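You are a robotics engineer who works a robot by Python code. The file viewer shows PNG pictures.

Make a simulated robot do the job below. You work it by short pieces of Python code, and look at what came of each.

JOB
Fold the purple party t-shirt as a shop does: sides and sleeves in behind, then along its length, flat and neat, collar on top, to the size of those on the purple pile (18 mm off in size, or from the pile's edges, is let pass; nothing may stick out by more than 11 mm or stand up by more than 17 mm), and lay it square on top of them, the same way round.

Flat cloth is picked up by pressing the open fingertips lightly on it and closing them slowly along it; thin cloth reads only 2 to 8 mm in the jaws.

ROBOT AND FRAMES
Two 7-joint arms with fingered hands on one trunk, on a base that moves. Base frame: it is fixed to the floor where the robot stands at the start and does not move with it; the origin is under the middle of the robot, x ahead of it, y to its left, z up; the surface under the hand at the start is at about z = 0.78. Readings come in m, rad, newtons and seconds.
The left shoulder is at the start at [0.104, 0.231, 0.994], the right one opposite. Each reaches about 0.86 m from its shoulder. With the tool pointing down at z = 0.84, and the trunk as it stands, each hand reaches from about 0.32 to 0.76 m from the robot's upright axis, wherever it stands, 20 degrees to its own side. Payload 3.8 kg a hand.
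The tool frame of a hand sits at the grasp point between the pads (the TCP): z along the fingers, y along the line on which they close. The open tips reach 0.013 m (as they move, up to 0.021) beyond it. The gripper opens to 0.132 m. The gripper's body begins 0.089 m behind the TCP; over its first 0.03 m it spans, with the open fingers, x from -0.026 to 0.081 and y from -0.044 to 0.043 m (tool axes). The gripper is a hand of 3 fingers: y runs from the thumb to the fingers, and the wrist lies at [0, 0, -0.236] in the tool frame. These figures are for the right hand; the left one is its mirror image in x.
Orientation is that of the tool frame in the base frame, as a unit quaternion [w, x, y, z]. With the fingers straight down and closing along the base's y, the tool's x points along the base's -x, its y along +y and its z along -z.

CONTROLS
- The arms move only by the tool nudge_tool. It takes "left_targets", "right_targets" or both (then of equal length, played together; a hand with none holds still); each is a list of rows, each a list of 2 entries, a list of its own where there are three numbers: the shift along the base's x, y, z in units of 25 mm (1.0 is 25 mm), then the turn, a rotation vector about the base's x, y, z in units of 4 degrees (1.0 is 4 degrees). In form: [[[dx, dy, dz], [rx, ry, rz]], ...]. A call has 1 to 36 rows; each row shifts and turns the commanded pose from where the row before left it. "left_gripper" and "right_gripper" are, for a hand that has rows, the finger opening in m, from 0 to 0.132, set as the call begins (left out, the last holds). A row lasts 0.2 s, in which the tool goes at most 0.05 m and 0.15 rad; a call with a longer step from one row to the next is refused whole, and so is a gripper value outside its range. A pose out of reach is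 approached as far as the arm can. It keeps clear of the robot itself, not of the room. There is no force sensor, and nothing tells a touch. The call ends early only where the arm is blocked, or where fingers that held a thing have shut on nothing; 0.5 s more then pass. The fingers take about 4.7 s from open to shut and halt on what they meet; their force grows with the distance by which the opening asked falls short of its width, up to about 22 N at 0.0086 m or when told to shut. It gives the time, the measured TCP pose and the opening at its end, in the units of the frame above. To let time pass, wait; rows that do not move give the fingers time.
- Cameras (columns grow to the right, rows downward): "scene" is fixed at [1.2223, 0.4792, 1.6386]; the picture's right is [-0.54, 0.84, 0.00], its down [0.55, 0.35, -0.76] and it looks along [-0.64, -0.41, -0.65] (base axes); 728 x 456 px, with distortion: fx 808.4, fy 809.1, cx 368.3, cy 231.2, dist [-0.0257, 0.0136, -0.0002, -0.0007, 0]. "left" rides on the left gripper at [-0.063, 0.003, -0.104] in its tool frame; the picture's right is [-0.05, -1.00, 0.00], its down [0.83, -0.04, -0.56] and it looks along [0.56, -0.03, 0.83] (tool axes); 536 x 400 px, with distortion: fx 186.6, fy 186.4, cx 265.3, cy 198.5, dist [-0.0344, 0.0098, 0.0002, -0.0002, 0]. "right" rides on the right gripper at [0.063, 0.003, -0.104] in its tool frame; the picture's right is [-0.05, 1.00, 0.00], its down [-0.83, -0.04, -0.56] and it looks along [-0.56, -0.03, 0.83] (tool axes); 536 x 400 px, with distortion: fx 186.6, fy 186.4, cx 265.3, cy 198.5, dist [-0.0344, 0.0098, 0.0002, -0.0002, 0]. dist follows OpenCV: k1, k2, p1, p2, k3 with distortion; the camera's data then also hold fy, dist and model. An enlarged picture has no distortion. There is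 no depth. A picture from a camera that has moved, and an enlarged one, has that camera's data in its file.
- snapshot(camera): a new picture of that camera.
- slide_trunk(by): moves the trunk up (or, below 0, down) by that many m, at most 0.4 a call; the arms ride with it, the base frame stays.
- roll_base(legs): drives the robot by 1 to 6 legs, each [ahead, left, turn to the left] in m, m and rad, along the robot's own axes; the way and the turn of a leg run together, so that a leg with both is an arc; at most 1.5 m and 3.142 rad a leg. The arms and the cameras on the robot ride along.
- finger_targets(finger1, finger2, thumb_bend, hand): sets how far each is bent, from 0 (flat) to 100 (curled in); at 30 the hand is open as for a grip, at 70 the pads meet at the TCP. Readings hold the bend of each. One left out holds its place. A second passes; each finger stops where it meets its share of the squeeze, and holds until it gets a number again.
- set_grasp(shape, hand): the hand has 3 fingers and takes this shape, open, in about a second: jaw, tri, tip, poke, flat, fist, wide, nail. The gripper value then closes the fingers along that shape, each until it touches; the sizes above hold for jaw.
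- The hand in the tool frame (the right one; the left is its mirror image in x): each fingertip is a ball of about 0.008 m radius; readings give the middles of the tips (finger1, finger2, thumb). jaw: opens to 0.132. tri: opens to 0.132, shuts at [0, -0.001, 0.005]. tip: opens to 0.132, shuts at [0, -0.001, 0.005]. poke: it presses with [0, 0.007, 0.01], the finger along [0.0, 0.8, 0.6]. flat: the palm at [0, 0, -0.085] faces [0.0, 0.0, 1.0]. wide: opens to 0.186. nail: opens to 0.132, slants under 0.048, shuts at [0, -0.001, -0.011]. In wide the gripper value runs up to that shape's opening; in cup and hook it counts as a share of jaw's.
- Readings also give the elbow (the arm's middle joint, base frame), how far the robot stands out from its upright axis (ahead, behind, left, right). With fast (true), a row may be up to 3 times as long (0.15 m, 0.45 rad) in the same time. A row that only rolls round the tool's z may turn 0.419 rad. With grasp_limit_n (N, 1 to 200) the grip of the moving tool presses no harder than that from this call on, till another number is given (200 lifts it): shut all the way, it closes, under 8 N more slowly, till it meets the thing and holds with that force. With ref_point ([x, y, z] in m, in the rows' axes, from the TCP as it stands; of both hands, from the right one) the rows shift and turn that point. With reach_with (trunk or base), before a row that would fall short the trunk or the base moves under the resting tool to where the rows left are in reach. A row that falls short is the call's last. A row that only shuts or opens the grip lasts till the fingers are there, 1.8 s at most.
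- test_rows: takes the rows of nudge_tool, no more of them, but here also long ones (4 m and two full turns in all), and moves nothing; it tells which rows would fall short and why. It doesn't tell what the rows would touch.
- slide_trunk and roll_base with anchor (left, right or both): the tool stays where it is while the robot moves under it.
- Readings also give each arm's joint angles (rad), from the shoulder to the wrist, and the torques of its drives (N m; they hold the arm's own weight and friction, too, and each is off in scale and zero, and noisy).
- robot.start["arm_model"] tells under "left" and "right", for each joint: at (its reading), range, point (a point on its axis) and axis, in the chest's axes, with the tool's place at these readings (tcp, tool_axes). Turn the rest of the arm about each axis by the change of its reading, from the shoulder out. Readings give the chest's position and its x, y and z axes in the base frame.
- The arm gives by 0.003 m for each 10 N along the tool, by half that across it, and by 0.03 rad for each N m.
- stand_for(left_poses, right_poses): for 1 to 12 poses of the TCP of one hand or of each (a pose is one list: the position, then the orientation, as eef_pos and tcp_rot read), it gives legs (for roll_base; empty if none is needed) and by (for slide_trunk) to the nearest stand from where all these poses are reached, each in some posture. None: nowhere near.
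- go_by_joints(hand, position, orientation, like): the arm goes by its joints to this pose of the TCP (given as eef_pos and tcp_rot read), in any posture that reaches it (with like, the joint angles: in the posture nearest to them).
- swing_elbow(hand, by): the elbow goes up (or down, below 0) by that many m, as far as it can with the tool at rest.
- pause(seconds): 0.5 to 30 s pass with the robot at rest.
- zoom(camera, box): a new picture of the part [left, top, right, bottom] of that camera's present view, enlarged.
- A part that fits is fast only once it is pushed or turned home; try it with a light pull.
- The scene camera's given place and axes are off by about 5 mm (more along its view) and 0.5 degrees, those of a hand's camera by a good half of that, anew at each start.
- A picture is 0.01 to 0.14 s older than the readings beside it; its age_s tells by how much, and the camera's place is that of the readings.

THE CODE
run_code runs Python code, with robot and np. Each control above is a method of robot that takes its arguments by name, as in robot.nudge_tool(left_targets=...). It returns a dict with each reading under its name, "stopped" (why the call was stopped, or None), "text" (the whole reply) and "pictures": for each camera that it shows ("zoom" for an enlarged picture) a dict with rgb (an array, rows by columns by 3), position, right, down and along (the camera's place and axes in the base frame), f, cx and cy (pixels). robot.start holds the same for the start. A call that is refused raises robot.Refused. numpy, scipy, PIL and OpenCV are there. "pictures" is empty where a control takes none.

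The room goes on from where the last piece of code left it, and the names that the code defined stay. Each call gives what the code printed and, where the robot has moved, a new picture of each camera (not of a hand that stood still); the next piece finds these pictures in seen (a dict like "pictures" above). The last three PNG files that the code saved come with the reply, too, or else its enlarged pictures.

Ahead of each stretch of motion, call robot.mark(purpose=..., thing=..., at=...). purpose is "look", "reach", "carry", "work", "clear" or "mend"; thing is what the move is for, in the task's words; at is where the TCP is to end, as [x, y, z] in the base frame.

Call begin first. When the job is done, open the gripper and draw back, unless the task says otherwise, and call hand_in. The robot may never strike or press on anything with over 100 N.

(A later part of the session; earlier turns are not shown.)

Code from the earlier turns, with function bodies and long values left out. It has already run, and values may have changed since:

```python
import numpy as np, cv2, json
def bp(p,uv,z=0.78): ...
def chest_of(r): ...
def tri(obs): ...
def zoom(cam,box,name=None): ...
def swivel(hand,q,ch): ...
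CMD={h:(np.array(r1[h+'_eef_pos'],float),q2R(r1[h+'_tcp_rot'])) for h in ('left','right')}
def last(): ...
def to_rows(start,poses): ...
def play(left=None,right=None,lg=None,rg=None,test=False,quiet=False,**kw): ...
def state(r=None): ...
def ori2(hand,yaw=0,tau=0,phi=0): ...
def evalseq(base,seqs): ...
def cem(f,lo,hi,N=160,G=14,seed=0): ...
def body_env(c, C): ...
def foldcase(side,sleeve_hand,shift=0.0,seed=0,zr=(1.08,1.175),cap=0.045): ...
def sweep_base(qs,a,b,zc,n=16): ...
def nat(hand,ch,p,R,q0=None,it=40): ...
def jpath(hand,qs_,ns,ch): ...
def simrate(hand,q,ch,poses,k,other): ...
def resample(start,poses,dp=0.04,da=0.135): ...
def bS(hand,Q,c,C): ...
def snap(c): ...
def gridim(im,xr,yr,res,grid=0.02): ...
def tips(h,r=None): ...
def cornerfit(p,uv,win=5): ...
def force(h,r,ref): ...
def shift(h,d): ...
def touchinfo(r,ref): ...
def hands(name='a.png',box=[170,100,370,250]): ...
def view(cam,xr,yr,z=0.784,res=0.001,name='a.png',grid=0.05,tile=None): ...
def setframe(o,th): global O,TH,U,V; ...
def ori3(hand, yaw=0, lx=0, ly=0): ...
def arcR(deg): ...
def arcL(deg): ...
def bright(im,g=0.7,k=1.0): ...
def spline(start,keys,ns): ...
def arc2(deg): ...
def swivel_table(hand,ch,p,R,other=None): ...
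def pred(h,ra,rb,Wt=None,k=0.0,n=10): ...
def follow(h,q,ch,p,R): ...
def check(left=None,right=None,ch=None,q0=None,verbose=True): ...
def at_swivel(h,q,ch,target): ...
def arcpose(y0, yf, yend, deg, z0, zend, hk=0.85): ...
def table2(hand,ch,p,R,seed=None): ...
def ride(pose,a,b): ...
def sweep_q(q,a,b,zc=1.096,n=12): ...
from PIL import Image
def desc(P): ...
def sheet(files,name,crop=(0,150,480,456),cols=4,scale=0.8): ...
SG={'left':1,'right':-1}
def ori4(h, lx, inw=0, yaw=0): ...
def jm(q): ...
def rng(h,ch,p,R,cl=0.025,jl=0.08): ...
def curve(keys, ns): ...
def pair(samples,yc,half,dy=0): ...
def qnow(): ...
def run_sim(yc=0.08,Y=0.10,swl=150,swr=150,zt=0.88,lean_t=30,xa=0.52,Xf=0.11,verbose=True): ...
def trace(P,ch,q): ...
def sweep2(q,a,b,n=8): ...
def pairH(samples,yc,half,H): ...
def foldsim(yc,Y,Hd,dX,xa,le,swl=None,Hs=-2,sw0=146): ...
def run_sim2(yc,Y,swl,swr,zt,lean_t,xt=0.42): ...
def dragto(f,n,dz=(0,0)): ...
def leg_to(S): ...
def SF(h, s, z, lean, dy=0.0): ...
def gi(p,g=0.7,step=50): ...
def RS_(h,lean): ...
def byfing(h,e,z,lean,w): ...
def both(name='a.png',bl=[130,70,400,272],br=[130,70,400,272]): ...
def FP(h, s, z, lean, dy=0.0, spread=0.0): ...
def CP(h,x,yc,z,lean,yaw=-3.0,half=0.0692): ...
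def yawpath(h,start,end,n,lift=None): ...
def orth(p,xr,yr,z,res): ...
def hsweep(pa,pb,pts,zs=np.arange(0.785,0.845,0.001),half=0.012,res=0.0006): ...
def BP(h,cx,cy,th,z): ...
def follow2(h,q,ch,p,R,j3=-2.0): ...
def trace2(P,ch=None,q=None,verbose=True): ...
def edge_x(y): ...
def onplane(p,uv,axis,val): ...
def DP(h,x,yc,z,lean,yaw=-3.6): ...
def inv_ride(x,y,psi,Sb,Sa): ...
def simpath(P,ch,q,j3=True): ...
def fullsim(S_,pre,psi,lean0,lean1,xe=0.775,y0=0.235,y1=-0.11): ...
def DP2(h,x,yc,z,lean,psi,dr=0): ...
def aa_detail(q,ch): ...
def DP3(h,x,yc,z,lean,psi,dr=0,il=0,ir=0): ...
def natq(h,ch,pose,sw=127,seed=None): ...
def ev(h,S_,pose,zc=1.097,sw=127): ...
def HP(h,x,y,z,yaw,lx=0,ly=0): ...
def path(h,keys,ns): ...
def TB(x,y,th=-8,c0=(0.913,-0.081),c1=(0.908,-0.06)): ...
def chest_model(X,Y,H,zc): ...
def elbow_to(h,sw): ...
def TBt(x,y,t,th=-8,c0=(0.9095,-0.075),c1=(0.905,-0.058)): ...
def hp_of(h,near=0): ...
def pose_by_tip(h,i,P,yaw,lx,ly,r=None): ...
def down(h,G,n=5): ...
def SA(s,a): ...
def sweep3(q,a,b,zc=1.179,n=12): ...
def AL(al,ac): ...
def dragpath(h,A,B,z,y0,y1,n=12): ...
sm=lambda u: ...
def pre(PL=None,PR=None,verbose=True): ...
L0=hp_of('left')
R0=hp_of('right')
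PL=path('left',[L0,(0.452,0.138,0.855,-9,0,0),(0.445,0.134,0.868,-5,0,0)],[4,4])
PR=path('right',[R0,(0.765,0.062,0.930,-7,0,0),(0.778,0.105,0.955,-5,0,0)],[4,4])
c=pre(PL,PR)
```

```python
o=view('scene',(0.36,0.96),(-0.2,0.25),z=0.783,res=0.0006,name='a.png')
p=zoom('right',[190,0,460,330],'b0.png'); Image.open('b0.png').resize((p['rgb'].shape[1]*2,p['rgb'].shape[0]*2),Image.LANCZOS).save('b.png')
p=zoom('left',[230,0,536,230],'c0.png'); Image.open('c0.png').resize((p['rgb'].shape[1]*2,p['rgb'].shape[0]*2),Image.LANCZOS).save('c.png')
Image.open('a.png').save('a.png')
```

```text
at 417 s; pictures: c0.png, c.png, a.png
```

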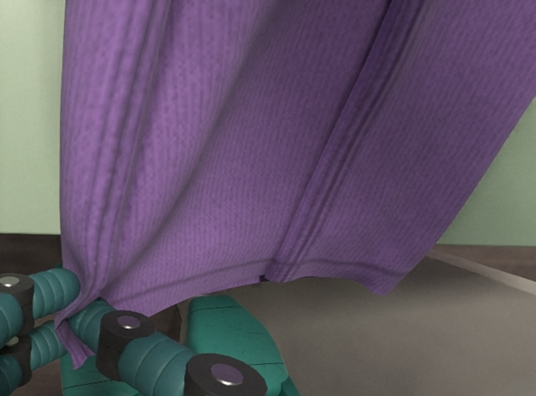

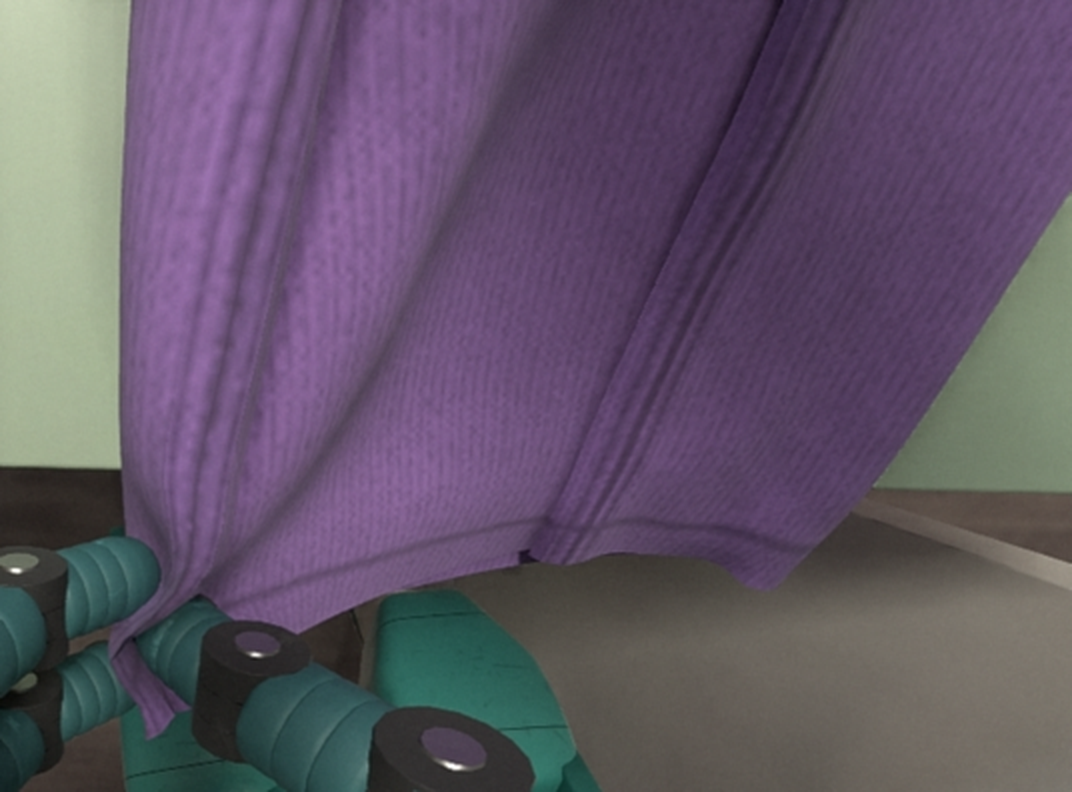

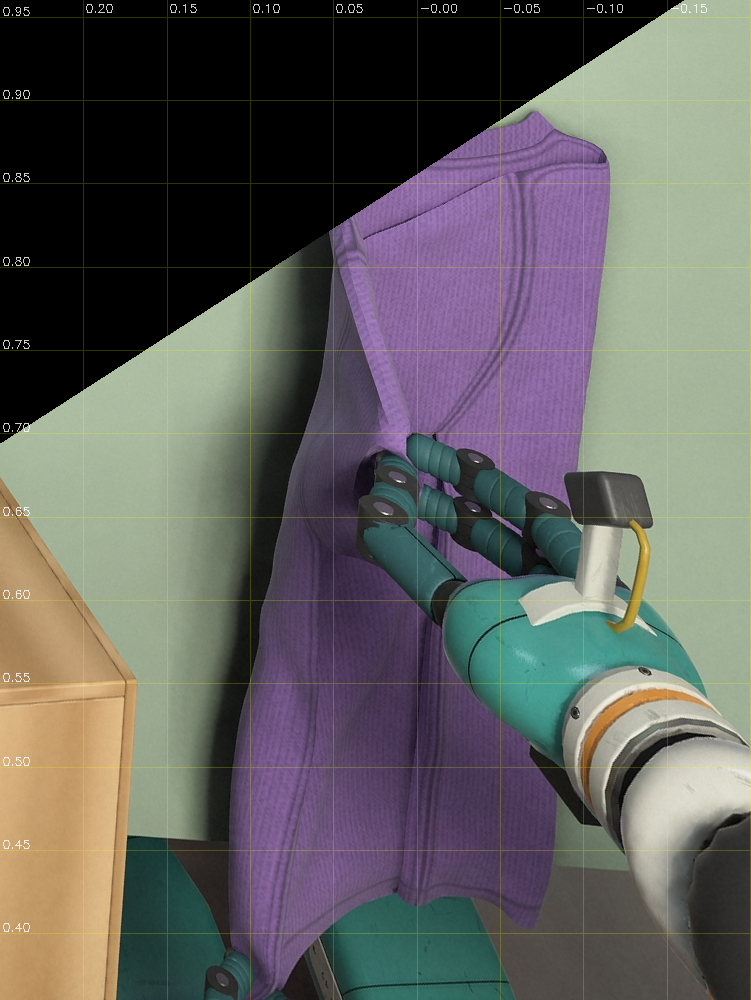

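```python
pr=zoom('right',[200,0,440,330],'b0.png'); 
ps=zoom('scene',[230,230,480,440],'z1.png')
pl=zoom('left',[230,0,536,230])
im=Image.open('b0.png'); im.resize((im.width*2,im.height*2),Image.LANCZOS).save('b.png')
im=Image.open('z1.png'); im.resize((im.width*2,im.height*2),Image.LANCZOS).save('z2.png')
print(pr['rgb'].shape,ps['rgb'].shape,pr['position'],pl['position'])
```

```text
(396, 536, 3) (453, 728, 3) [0.8392 0.0959 1.06  ] [0.5077 0.1312 0.9721]
at 417 s; pictures: z1.png, b.png, z2.png
```

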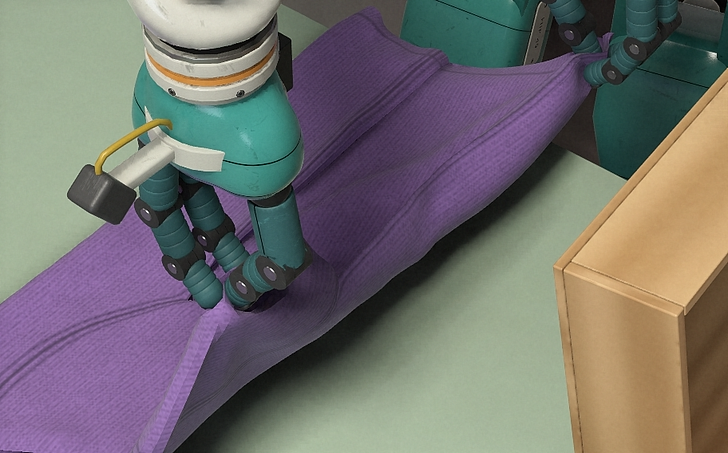

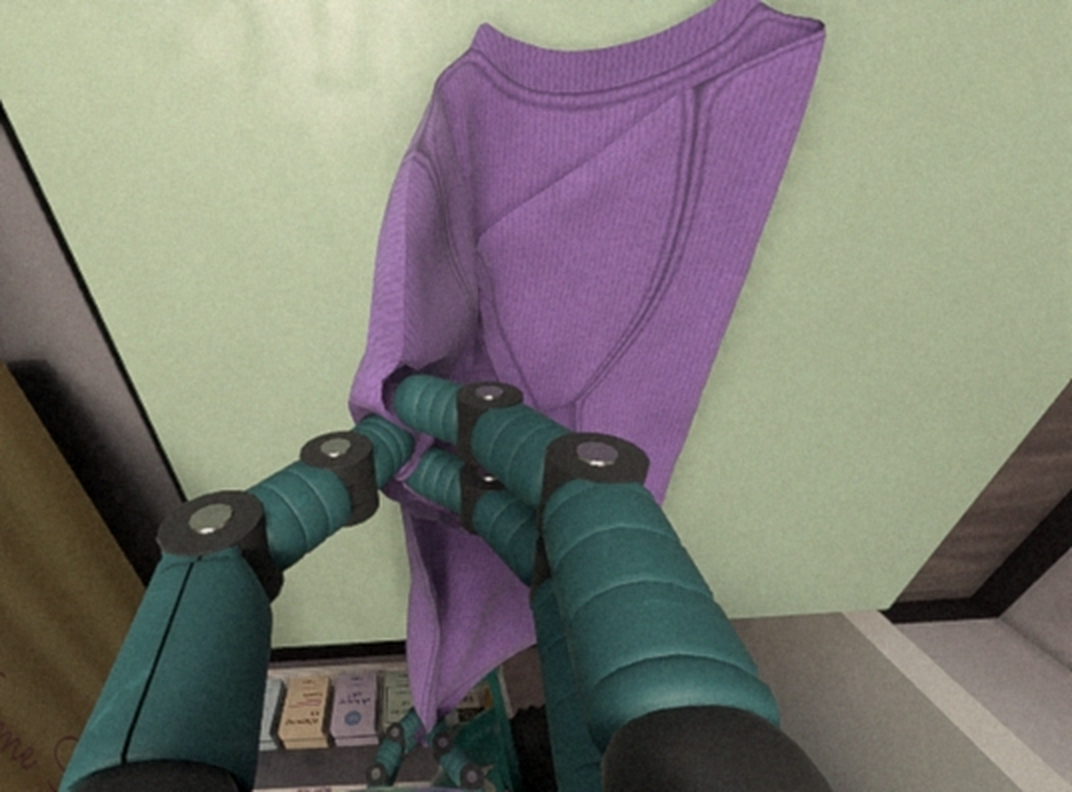

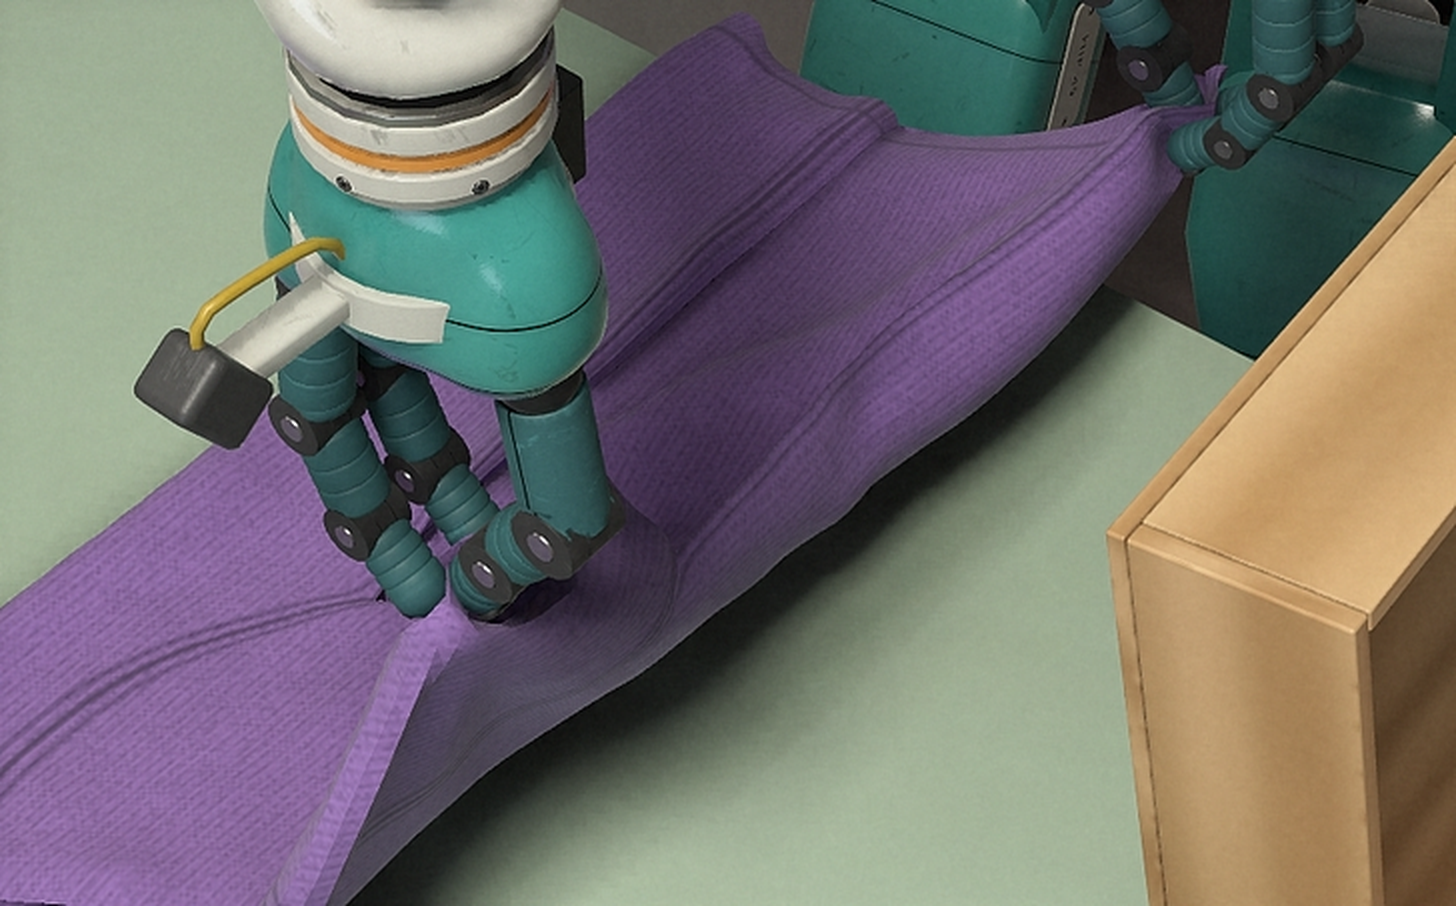

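```python
pts={'collarR':(487,25),'shoulderL':(824,28),'Ledge1':(750,270),'Ledge2':(670,490),'LsleeveTip':(478,240),'Lcuff_low':(520,380),'Larmpit':(578,402),'seamTop':(695,88)}
for k,v in pts.items(): print(k,bp(pr,[np.array(v)/2],0.787).round(3))
# armhole top of the right sleeve: seen in both?
print(tri([(pr,(412/2,153/2)),(ps,(275/2,905/2))]))
o=view('right',(0.42,0.98),(-0.16,0.2),z=0.786,res=0.0006,name='a.png')
```

```text
collarR [[0.893 0.054 0.787]]
shoulderL [[ 0.871 -0.095  0.787]]
Ledge1 [[ 0.772 -0.091  0.787]]
Ledge2 [[ 0.617 -0.075  0.787]]
LsleeveTip [[0.809 0.063 0.787]]
Lcuff_low [[0.723 0.04  0.787]]
Larmpit [[0.702 0.001 0.787]]
seamTop [[ 0.858 -0.042  0.787]]
(array([0.85125852, 0.09079162, 0.88417953]), [0.0051, 0.0051])
at 417 s; pictures: a.png
```

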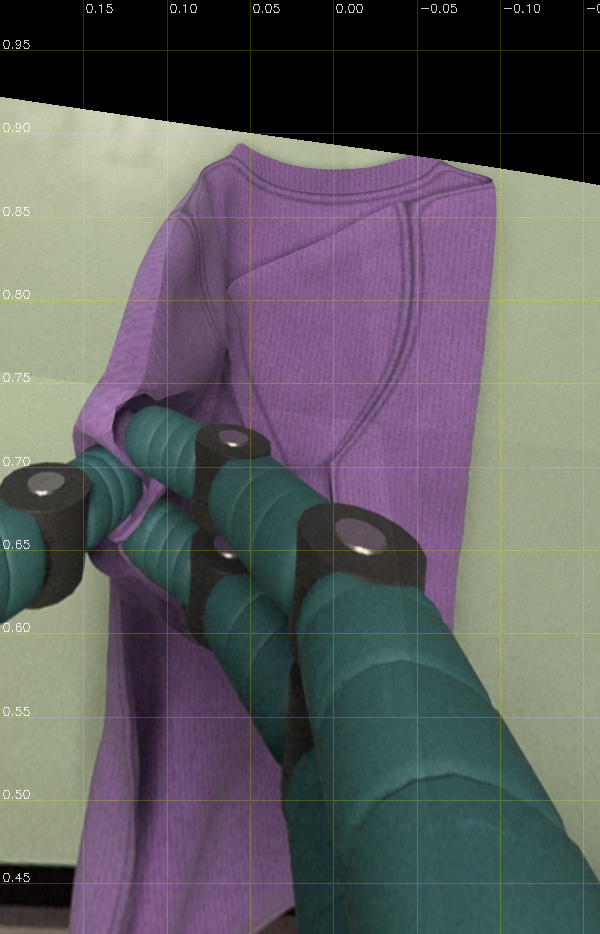

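```python
L0=hp_of('left');R0=hp_of('right')
PL=path('left',[L0,(0.442,0.143,0.857,-5,0,0)],[4])
PR=path('right',[R0,(0.783,0.120,0.936,-5,0,0)],[4])
c=pre(PL,PR)
if c['ok'] and c['clr']>0.005:
    robot.mark(purpose='work',thing='purple t-shirt right side and sleeve',at=[0.783,0.12,0.936])
    r=play(PL,PR,quiet=True)
    ps=zoom('scene',[230,230,480,440],'z1.png')
    o=view('right',(0.42,0.98),(-0.16,0.2),z=0.786,res=0.0006,name='a.png')
    o=view('scene',(0.36,0.96),(-0.2,0.25),z=0.783,res=0.0006,name='b.png')
```

```text
step [0.006 0.   ] every row is in reach 
  {'L': (0.064, 'lid10@3'), 'R': (0.067, 'door0@3'), 'body': 0.051, 'aa': 0.181, 'em': {'left': 0, 'right': 0}, 'j7': 0.64} [129, 119] 
  [ 2.    0.73 -2.11  2.45 -1.89  0.85  0.34] [ 1.87  0.13 -1.75  0.54 -1.1   1.4  -0.64]
at 419 s; pictures: scene, right, left, z1.png, a.png, b.png
```

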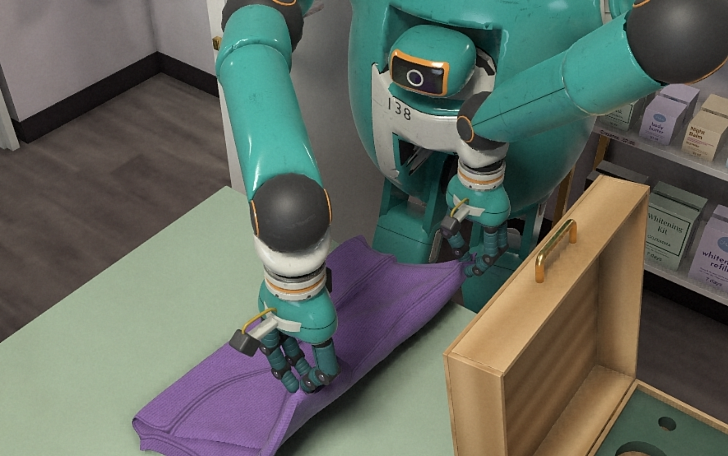

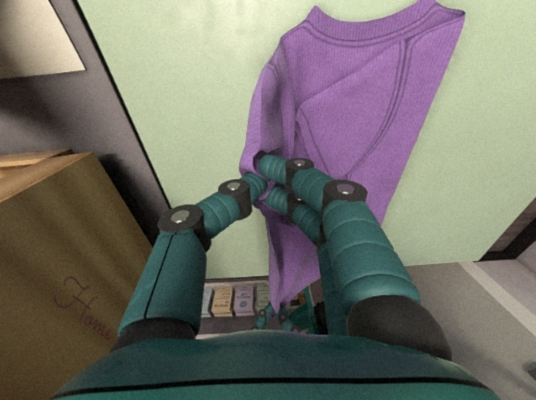

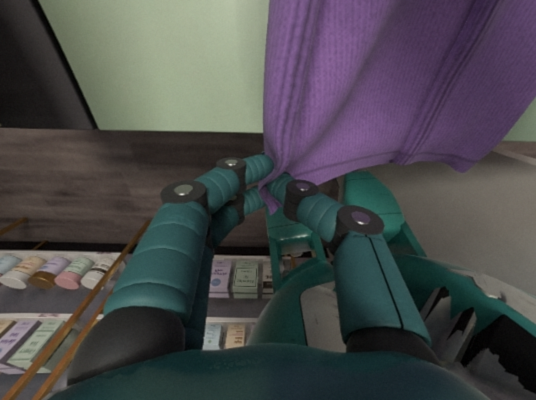

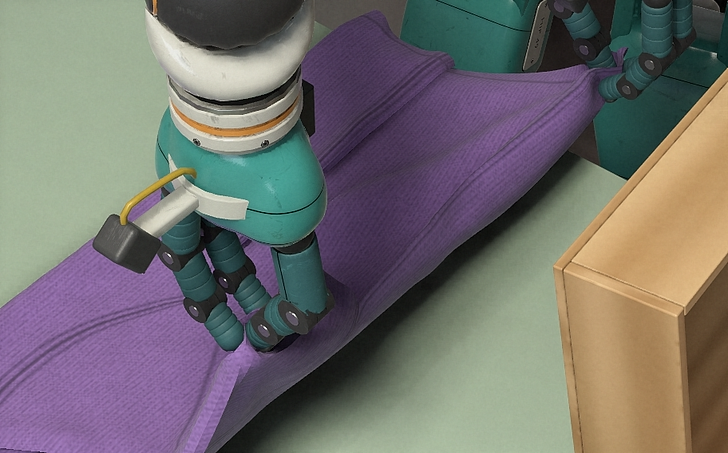

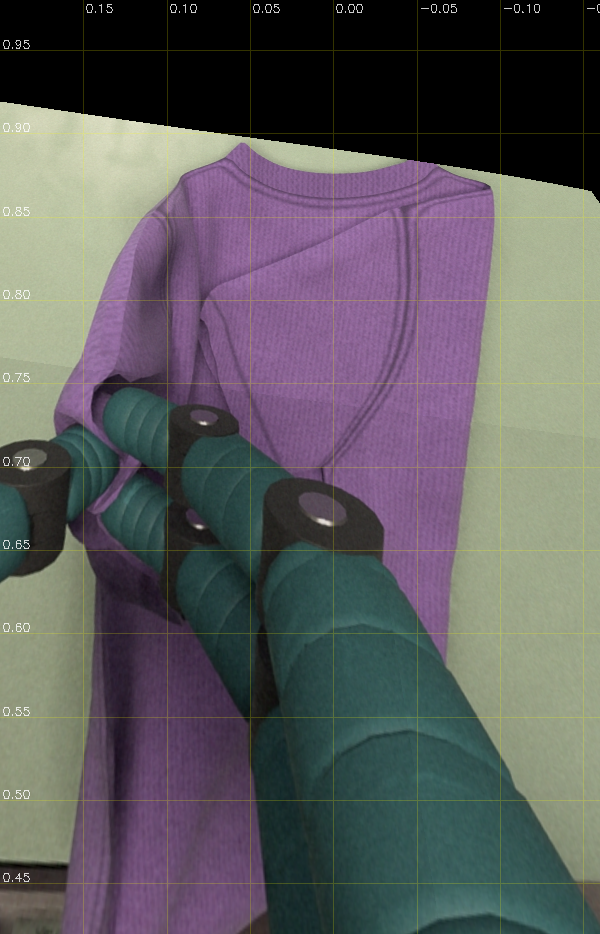

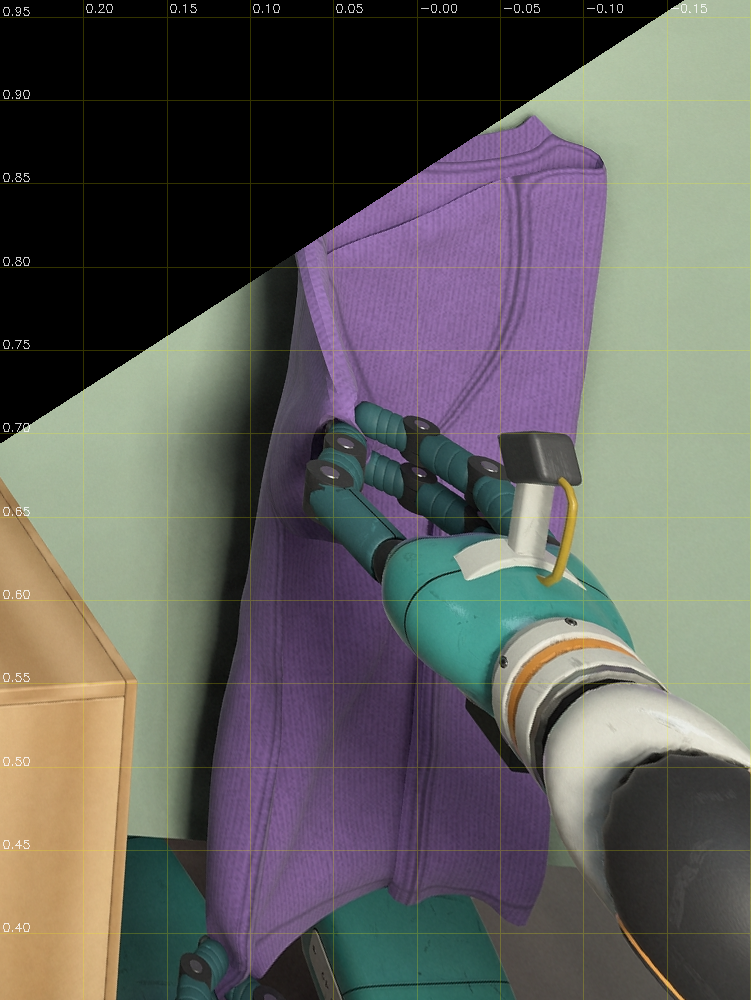

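```python
L0=hp_of('left');R0=hp_of('right')
PL=path('left',[L0,(0.440,0.115,0.861,-5,0,4),(0.438,0.080,0.851,-5,0,11),(0.436,0.054,0.826,-5,0,18)],[3,4,4])
PR=path('right',[R0,(0.782,0.090,0.936,-5,0,4),(0.780,0.024,0.916,-5,0,12),(0.778,-0.026,0.862,-5,0,20)],[3,4,4])
c=pre(PL,PR)
if c['ok'] and c['clr']>0.005 and c['body']>0.02:
    robot.mark(purpose='work',thing='purple t-shirt right side and sleeve',at=[0.778,-0.026,0.862])
    r=play(PL,PR,quiet=True)
    ps=zoom('scene',[170,210,480,456],'z1.png')
    o=view('right',(0.42,0.98),(-0.16,0.2),z=0.786,res=0.0006,name='a.png')
    o=view('scene',(0.36,0.96),(-0.2,0.25),z=0.788,res=0.0006,name='b.png')
```

```text
step [0.02  0.037] left hand would fall short: row 5, 6, 7, 8, 9, 10, 11 (row 5: the arm would meet the robot's body; short by 0.007 m and 0.017 rad; another posture of the arm reaches the last pose; with reach_with the robot looks for a place from which the rows are in reach) 
  {'L': (0.076, 'lid10@0'), 'R': (0.064, 'door2@10'), 'body': 0.012, 'aa': 0.182, 'em': {'left': 0, 'right': 0}, 'j7': 0.7} [128, 112] 
  [ 2.03  0.17 -1.97  2.05 -1.5   1.08  0.38] [ 1.62  0.8  -1.7   1.31 -1.13  0.9  -0.7 ]
at 419 s; pictures: scene
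```

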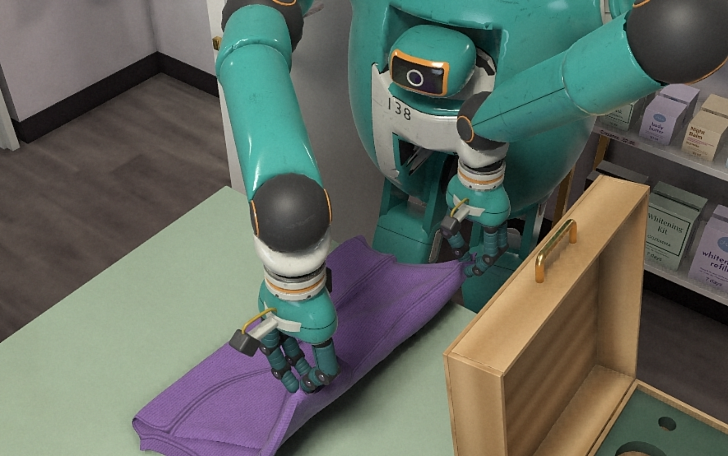

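```python
for lx in (-10,-18,-25):
    PL=path('left',[L0,(0.440,0.115,0.861,-5,lx*0.5,3),(0.438,0.080,0.851,-5,lx*0.9,8),(0.436,0.054,0.826,-5,lx,14),(0.436,0.045,0.80,-5,lx,18)],[3,4,4,3])
    PR=path('right',[R0,(0.782,0.090,0.936,-5,0,4),(0.780,0.024,0.916,-5,0,12),(0.778,-0.026,0.862,-5,0,20),(0.778,-0.044,0.812,-5,0,25)],[3,4,4,3])
    print(lx); c=pre(PL,PR)
```

```text
-10
step [0.02  0.037] every row is in reach 
  {'L': (0.072, 'table16@13'), 'R': (0.056, 'door2@13'), 'body': 0.048, 'aa': 0.185, 'em': {'left': 0, 'right': 0}, 'j7': 0.86} [128, 110] 
  [ 1.94  0.15 -2.    1.88 -1.32  1.05  0.12] [ 1.48  0.82 -1.65  1.27 -1.1   0.81 -0.86]
-18
step [0.02  0.061] every row is in reach 
  {'L': (0.069, 'table16@13'), 'R': (0.056, 'door2@13'), 'body': 0.058, 'aa': 0.181, 'em': {'left': 0, 'right': 0}, 'j7': 0.86} [126, 110] 
  [ 1.9   0.17 -2.    1.78 -1.16  1.09 -0.07] [ 1.48  0.82 -1.65  1.27 -1.1   0.81 -0.86]
-25
step [0.02  0.084] every row is in reach 
  {'L': (0.058, 'table17@13'), 'R': (0.056, 'door2@13'), 'body': 0.062, 'aa': 0.169, 'em': {'left': 0, 'right': 0}, 'j7': 0.86} [125, 110] 
  [ 1.85  0.18 -2.    1.68 -1.04  1.15 -0.23] [ 1.48  0.82 -1.65  1.27 -1.1   0.81 -0.86]
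at 419 s; pictures: scene
```

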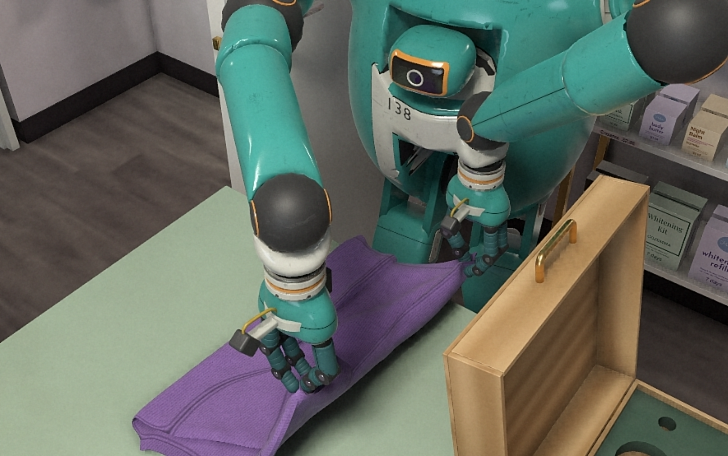

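```python
lx=-10
PL=path('left',[L0,(0.440,0.115,0.861,-5,lx*0.5,3),(0.438,0.080,0.851,-5,lx*0.9,8),(0.436,0.054,0.826,-5,lx,14)],[3,4,4])
PR=path('right',[R0,(0.782,0.090,0.936,-5,0,4),(0.780,0.024,0.916,-5,0,12),(0.778,-0.026,0.862,-5,0,20)],[3,4,4])
c=pre(PL,PR)
if c['ok'] and c['clr']>0.005 and c['body']>0.02:
    robot.mark(purpose='work',thing='purple t-shirt right side and sleeve',at=[0.778,-0.026,0.862])
    r=play(PL,PR,quiet=True)
    ps=zoom('scene',[170,210,480,456],'z1.png')
    o=view('right',(0.42,0.98),(-0.16,0.2),z=0.786,res=0.0006,name='a.png')
    o=view('scene',(0.36,0.96),(-0.2,0.25),z=0.788,res=0.0006,name='b.png')
```

```text
step [0.02  0.037] every row is in reach 
  {'L': (0.076, 'lid10@0'), 'R': (0.064, 'door2@10'), 'body': 0.048, 'aa': 0.185, 'em': {'left': 0, 'right': 0}, 'j7': 0.7} [128, 112] 
  [ 1.99  0.26 -1.98  2.   -1.34  1.    0.13] [ 1.62  0.8  -1.7   1.31 -1.13  0.9  -0.7 ]
at 421 s; pictures: scene, right, left, z1.png, a.png, b.png
```

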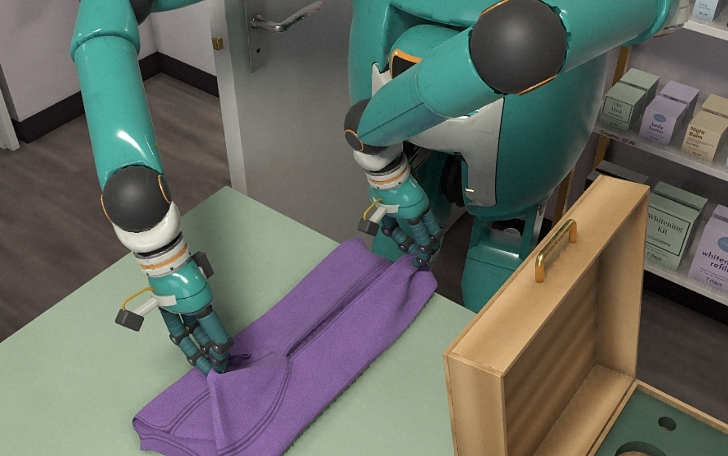

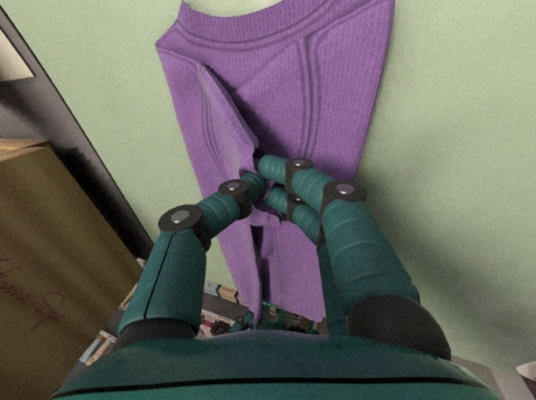

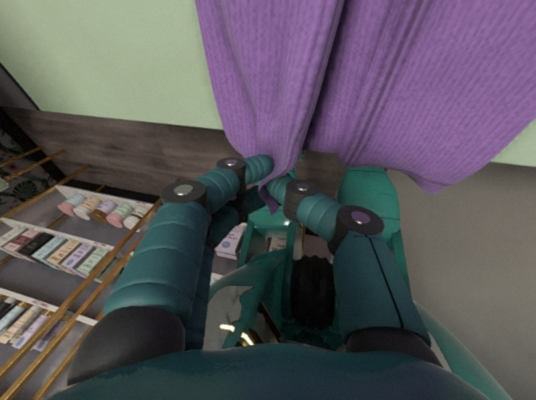

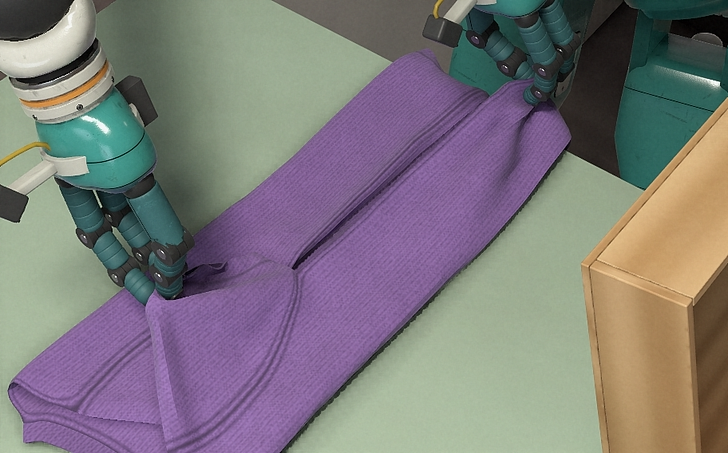

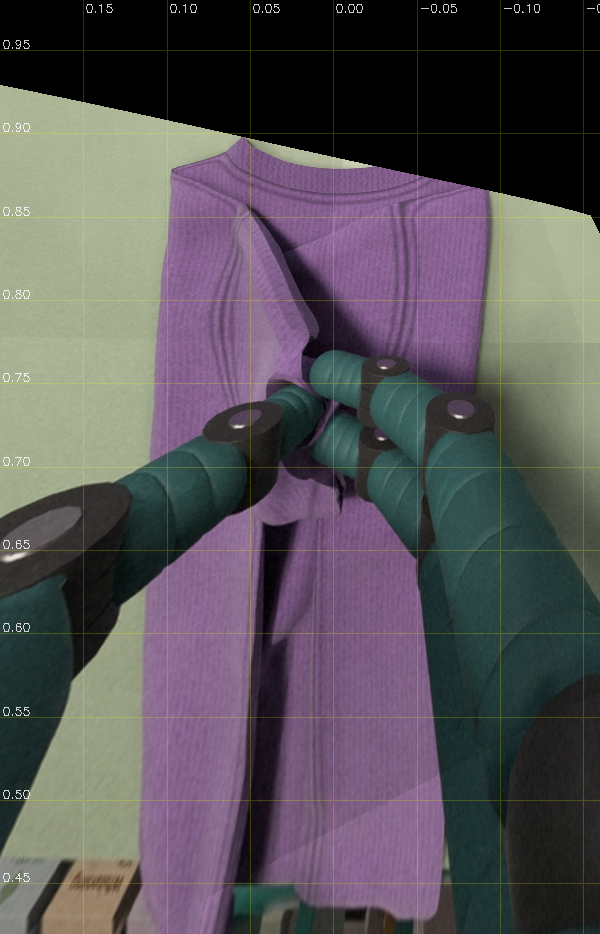

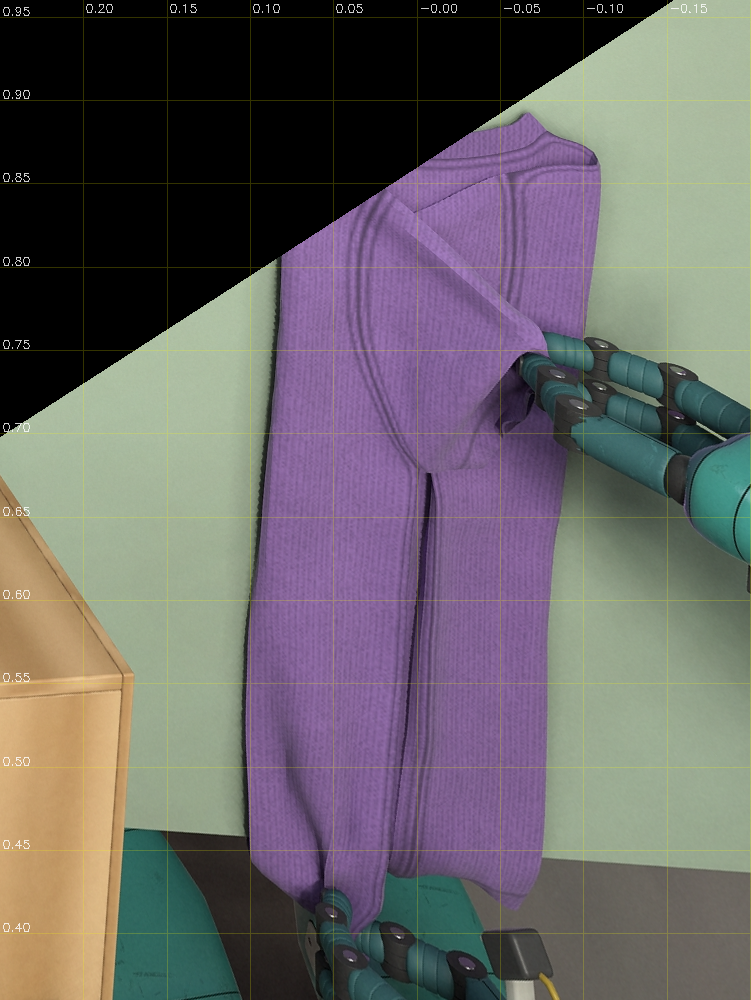

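```python
L0=hp_of('left');R0=hp_of('right')
PL=path('left',[L0,(0.437,0.040,0.806,-5,-10,24)],[5])
PR=path('right',[R0,(0.779,-0.048,0.815,-5,0,30)],[5])
c=pre(PL,PR)
if c['ok'] and c['clr']>0.005 and c['body']>0.02:
    robot.mark(purpose='work',thing='purple t-shirt right side and sleeve',at=[0.779,-0.048,0.815])
    r=play(PL,PR,quiet=True); state()
    ps=zoom('scene',[170,210,480,456],'z1.png')
    p=zoom('right',[150,80,400,280],'a.png')
    o=view('scene',(0.36,0.96),(-0.2,0.25),z=0.788,res=0.0006,name='b.png')
```

```text
step [0.01  0.035] every row is in reach 
  {'L': (0.074, 'table16@4'), 'R': (0.049, 'door2@4'), 'body': 0.053, 'aa': 0.181, 'em': {'left': 0, 'right': 0}, 'j7': 0.96} [127, 108] 
  [ 1.95  0.07 -1.98  1.79 -1.24  1.16  0.1 ] [ 1.42  0.86 -1.59  1.26 -1.03  0.79 -0.96]
left sw 127 (0.075, 'table16') body 0.059 err mm [-1.  -0.3  0.9] deg [ 0.   0.2 -0. ]
right sw 108 (0.048, 'door2') body 0.174 err mm [-1.  -0.7  0.4] deg [ 0.1 -0.3  0.1]
arm-arm 0.182
at 423 s; pictures: scene, right, left, z1.png, a.png, b.png
```

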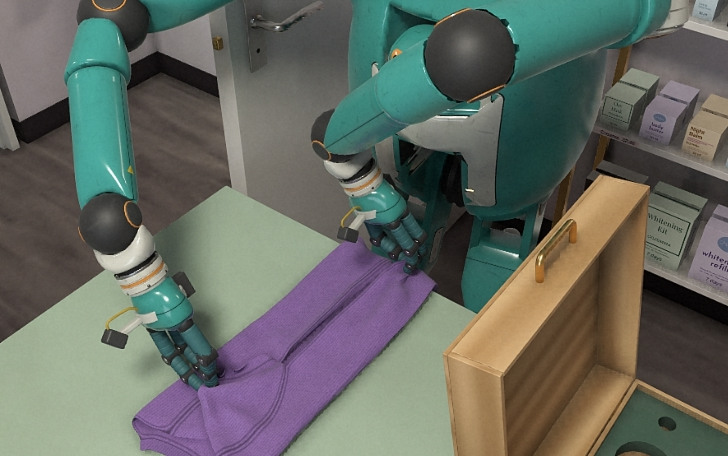

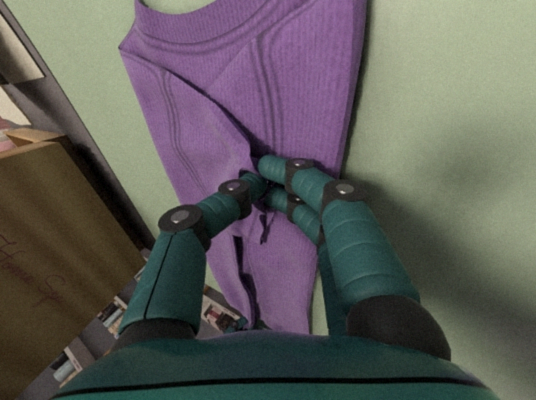

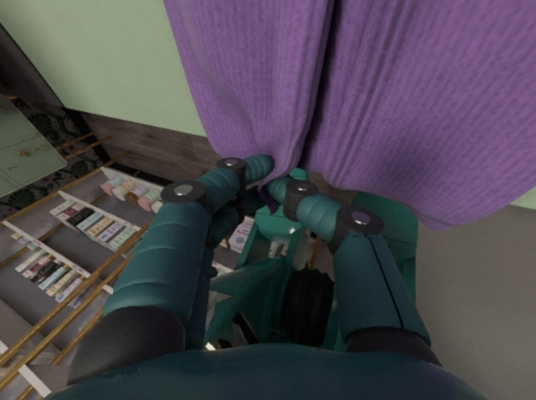

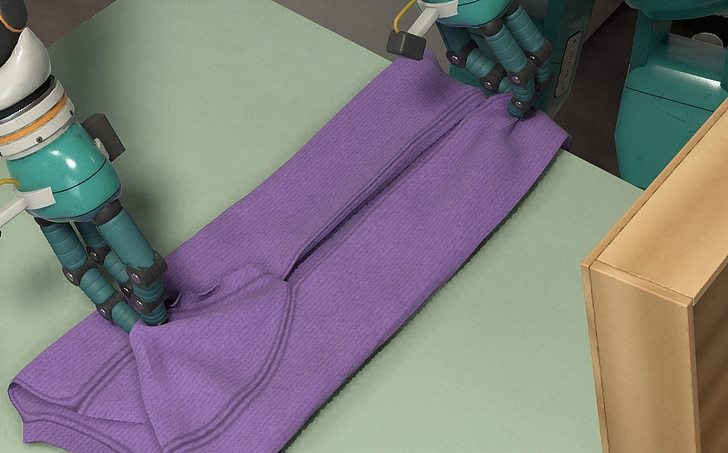

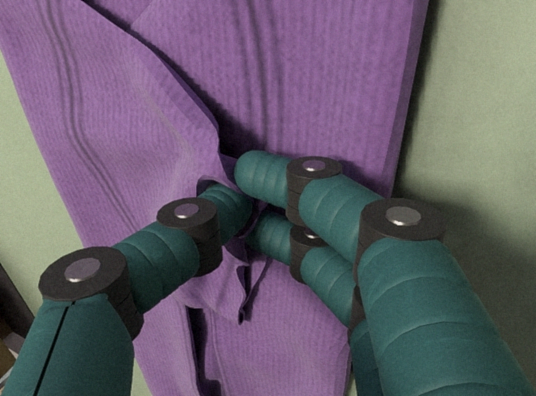

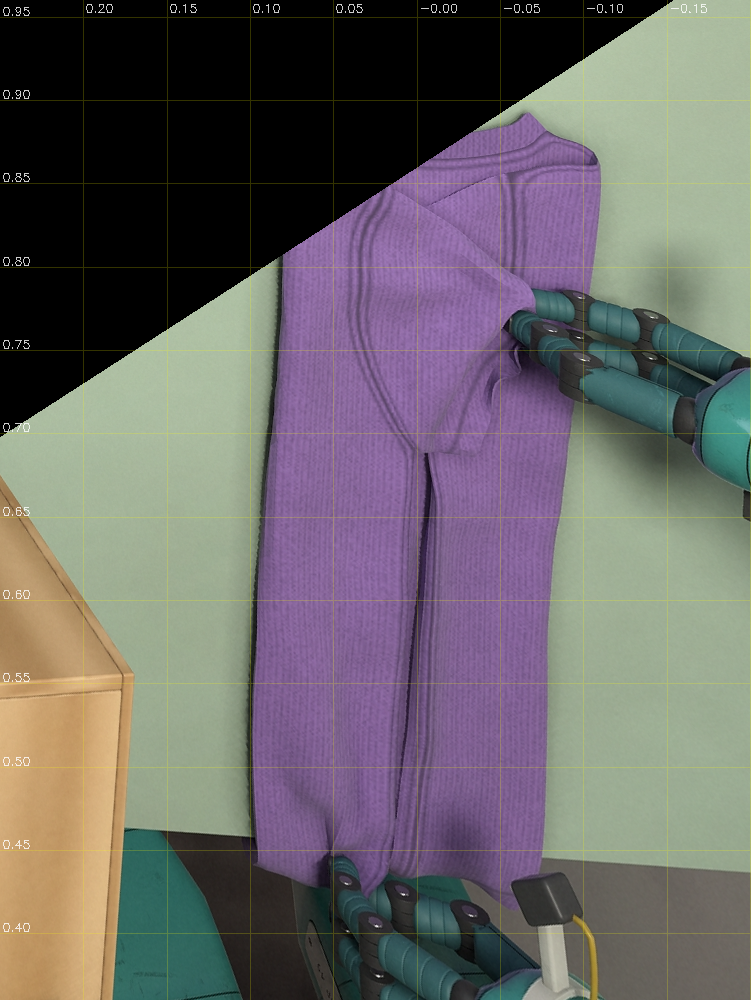

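```python
L0=hp_of('left');R0=hp_of('right')
PL=path('left',[L0,(0.436,0.033,0.808,-5,-10,22),(0.432,0.024,0.816,-5,-10,18),(0.422,0.018,0.836,-5,-10,12)],[3,3,3])
PR=path('right',[R0,(0.778,-0.058,0.815,-5,0,26),(0.772,-0.074,0.820,-5,0,22),(0.762,-0.092,0.838,-5,0,16)],[3,3,3])
c=pre(PL,PR)
if c['ok'] and c['clr']>0.005 and c['body']>0.02:
    robot.mark(purpose='clear',thing='purple t-shirt right side and sleeve',at=[0.762,-0.092,0.838])
    r=play(PL,PR,lg=0.028,rg=0.024,quiet=True); state()
    ps=zoom('scene',[170,210,480,456],'z1.png')
    p=zoom('right',[150,80,400,280],'a.png')
    o=view('scene',(0.36,0.96),(-0.2,0.25),z=0.788,res=0.0006,name='b.png')
```

```text
step [0.011 0.039] every row is in reach 
  {'L': (0.075, 'table16@0'), 'R': (0.049, 'door2@5'), 'body': 0.035, 'aa': 0.18, 'em': {'left': 0, 'right': 0}, 'j7': 0.94} [125, 115] 
  [ 1.99  0.21 -1.9   1.97 -1.32  1.02  0.18] [ 1.59  0.93 -1.76  1.43 -1.19  0.88 -0.71]
left sw 125 (0.112, 'table16') body 0.034 err mm [-1.1  0.3  0.6] deg [-0.3  0.1 -0.3]
right sw 115 (0.048, 'door2') body 0.182 err mm [-1.2 -0.5 -0.3] deg [ 0.2 -0.2 -0. ]
arm-arm 0.184
at 425 s; pictures: scene, right, left, z1.png, a.png, b.png
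```

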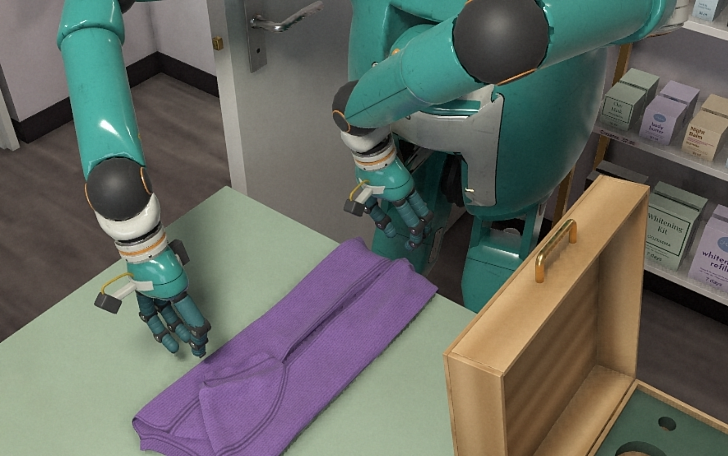

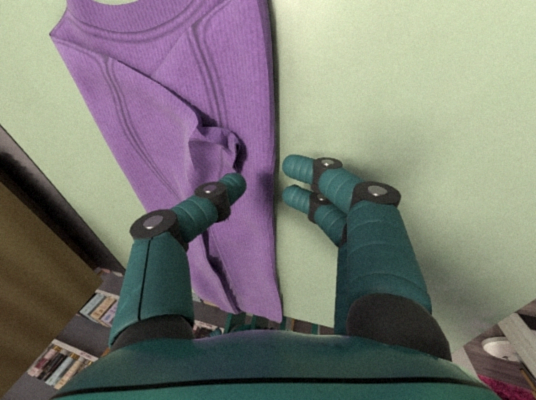

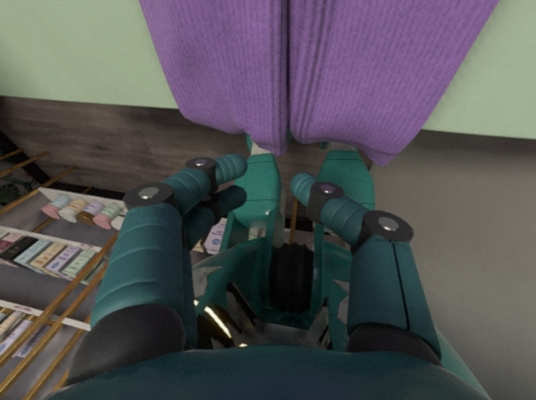

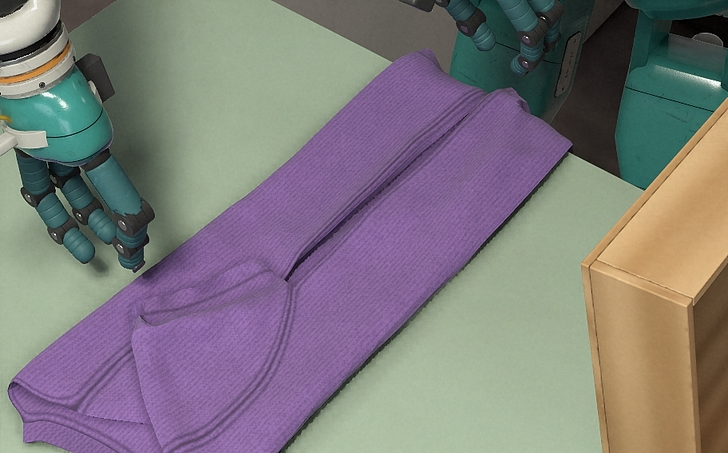

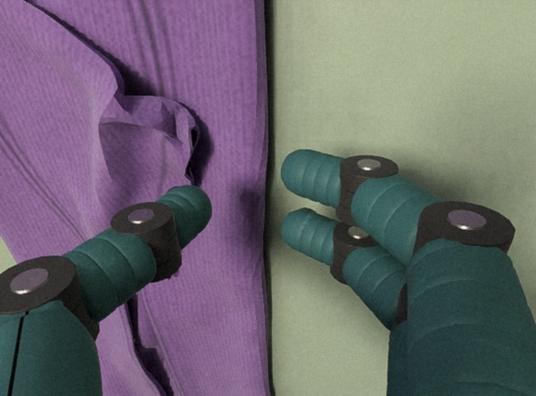

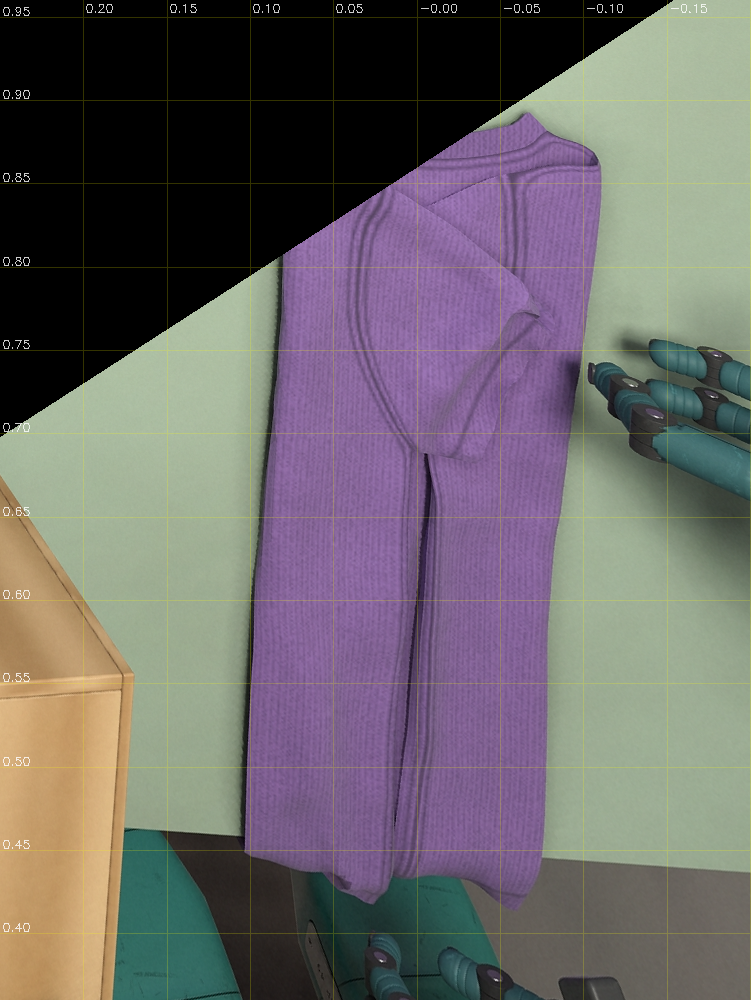

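```python
pr=zoom('right',[150,80,290,200]); ps=zoom('scene',[190,340,300,410]); 
Image.fromarray(pr['rgb']).resize((1072,792),Image.LANCZOS).save('a.png'); Image.fromarray(ps['rgb']).resize((1092,680),Image.LANCZOS).save('b.png')
print(pr['rgb'].shape,ps['rgb'].shape)
o=view('left',(0.38,0.62),(-0.12,0.16),z=0.786,res=0.0004,name='c.png')
```

```text
(396, 536, 3) (453, 728, 3)
at 425 s; pictures: a.png, b.png, c.png
```

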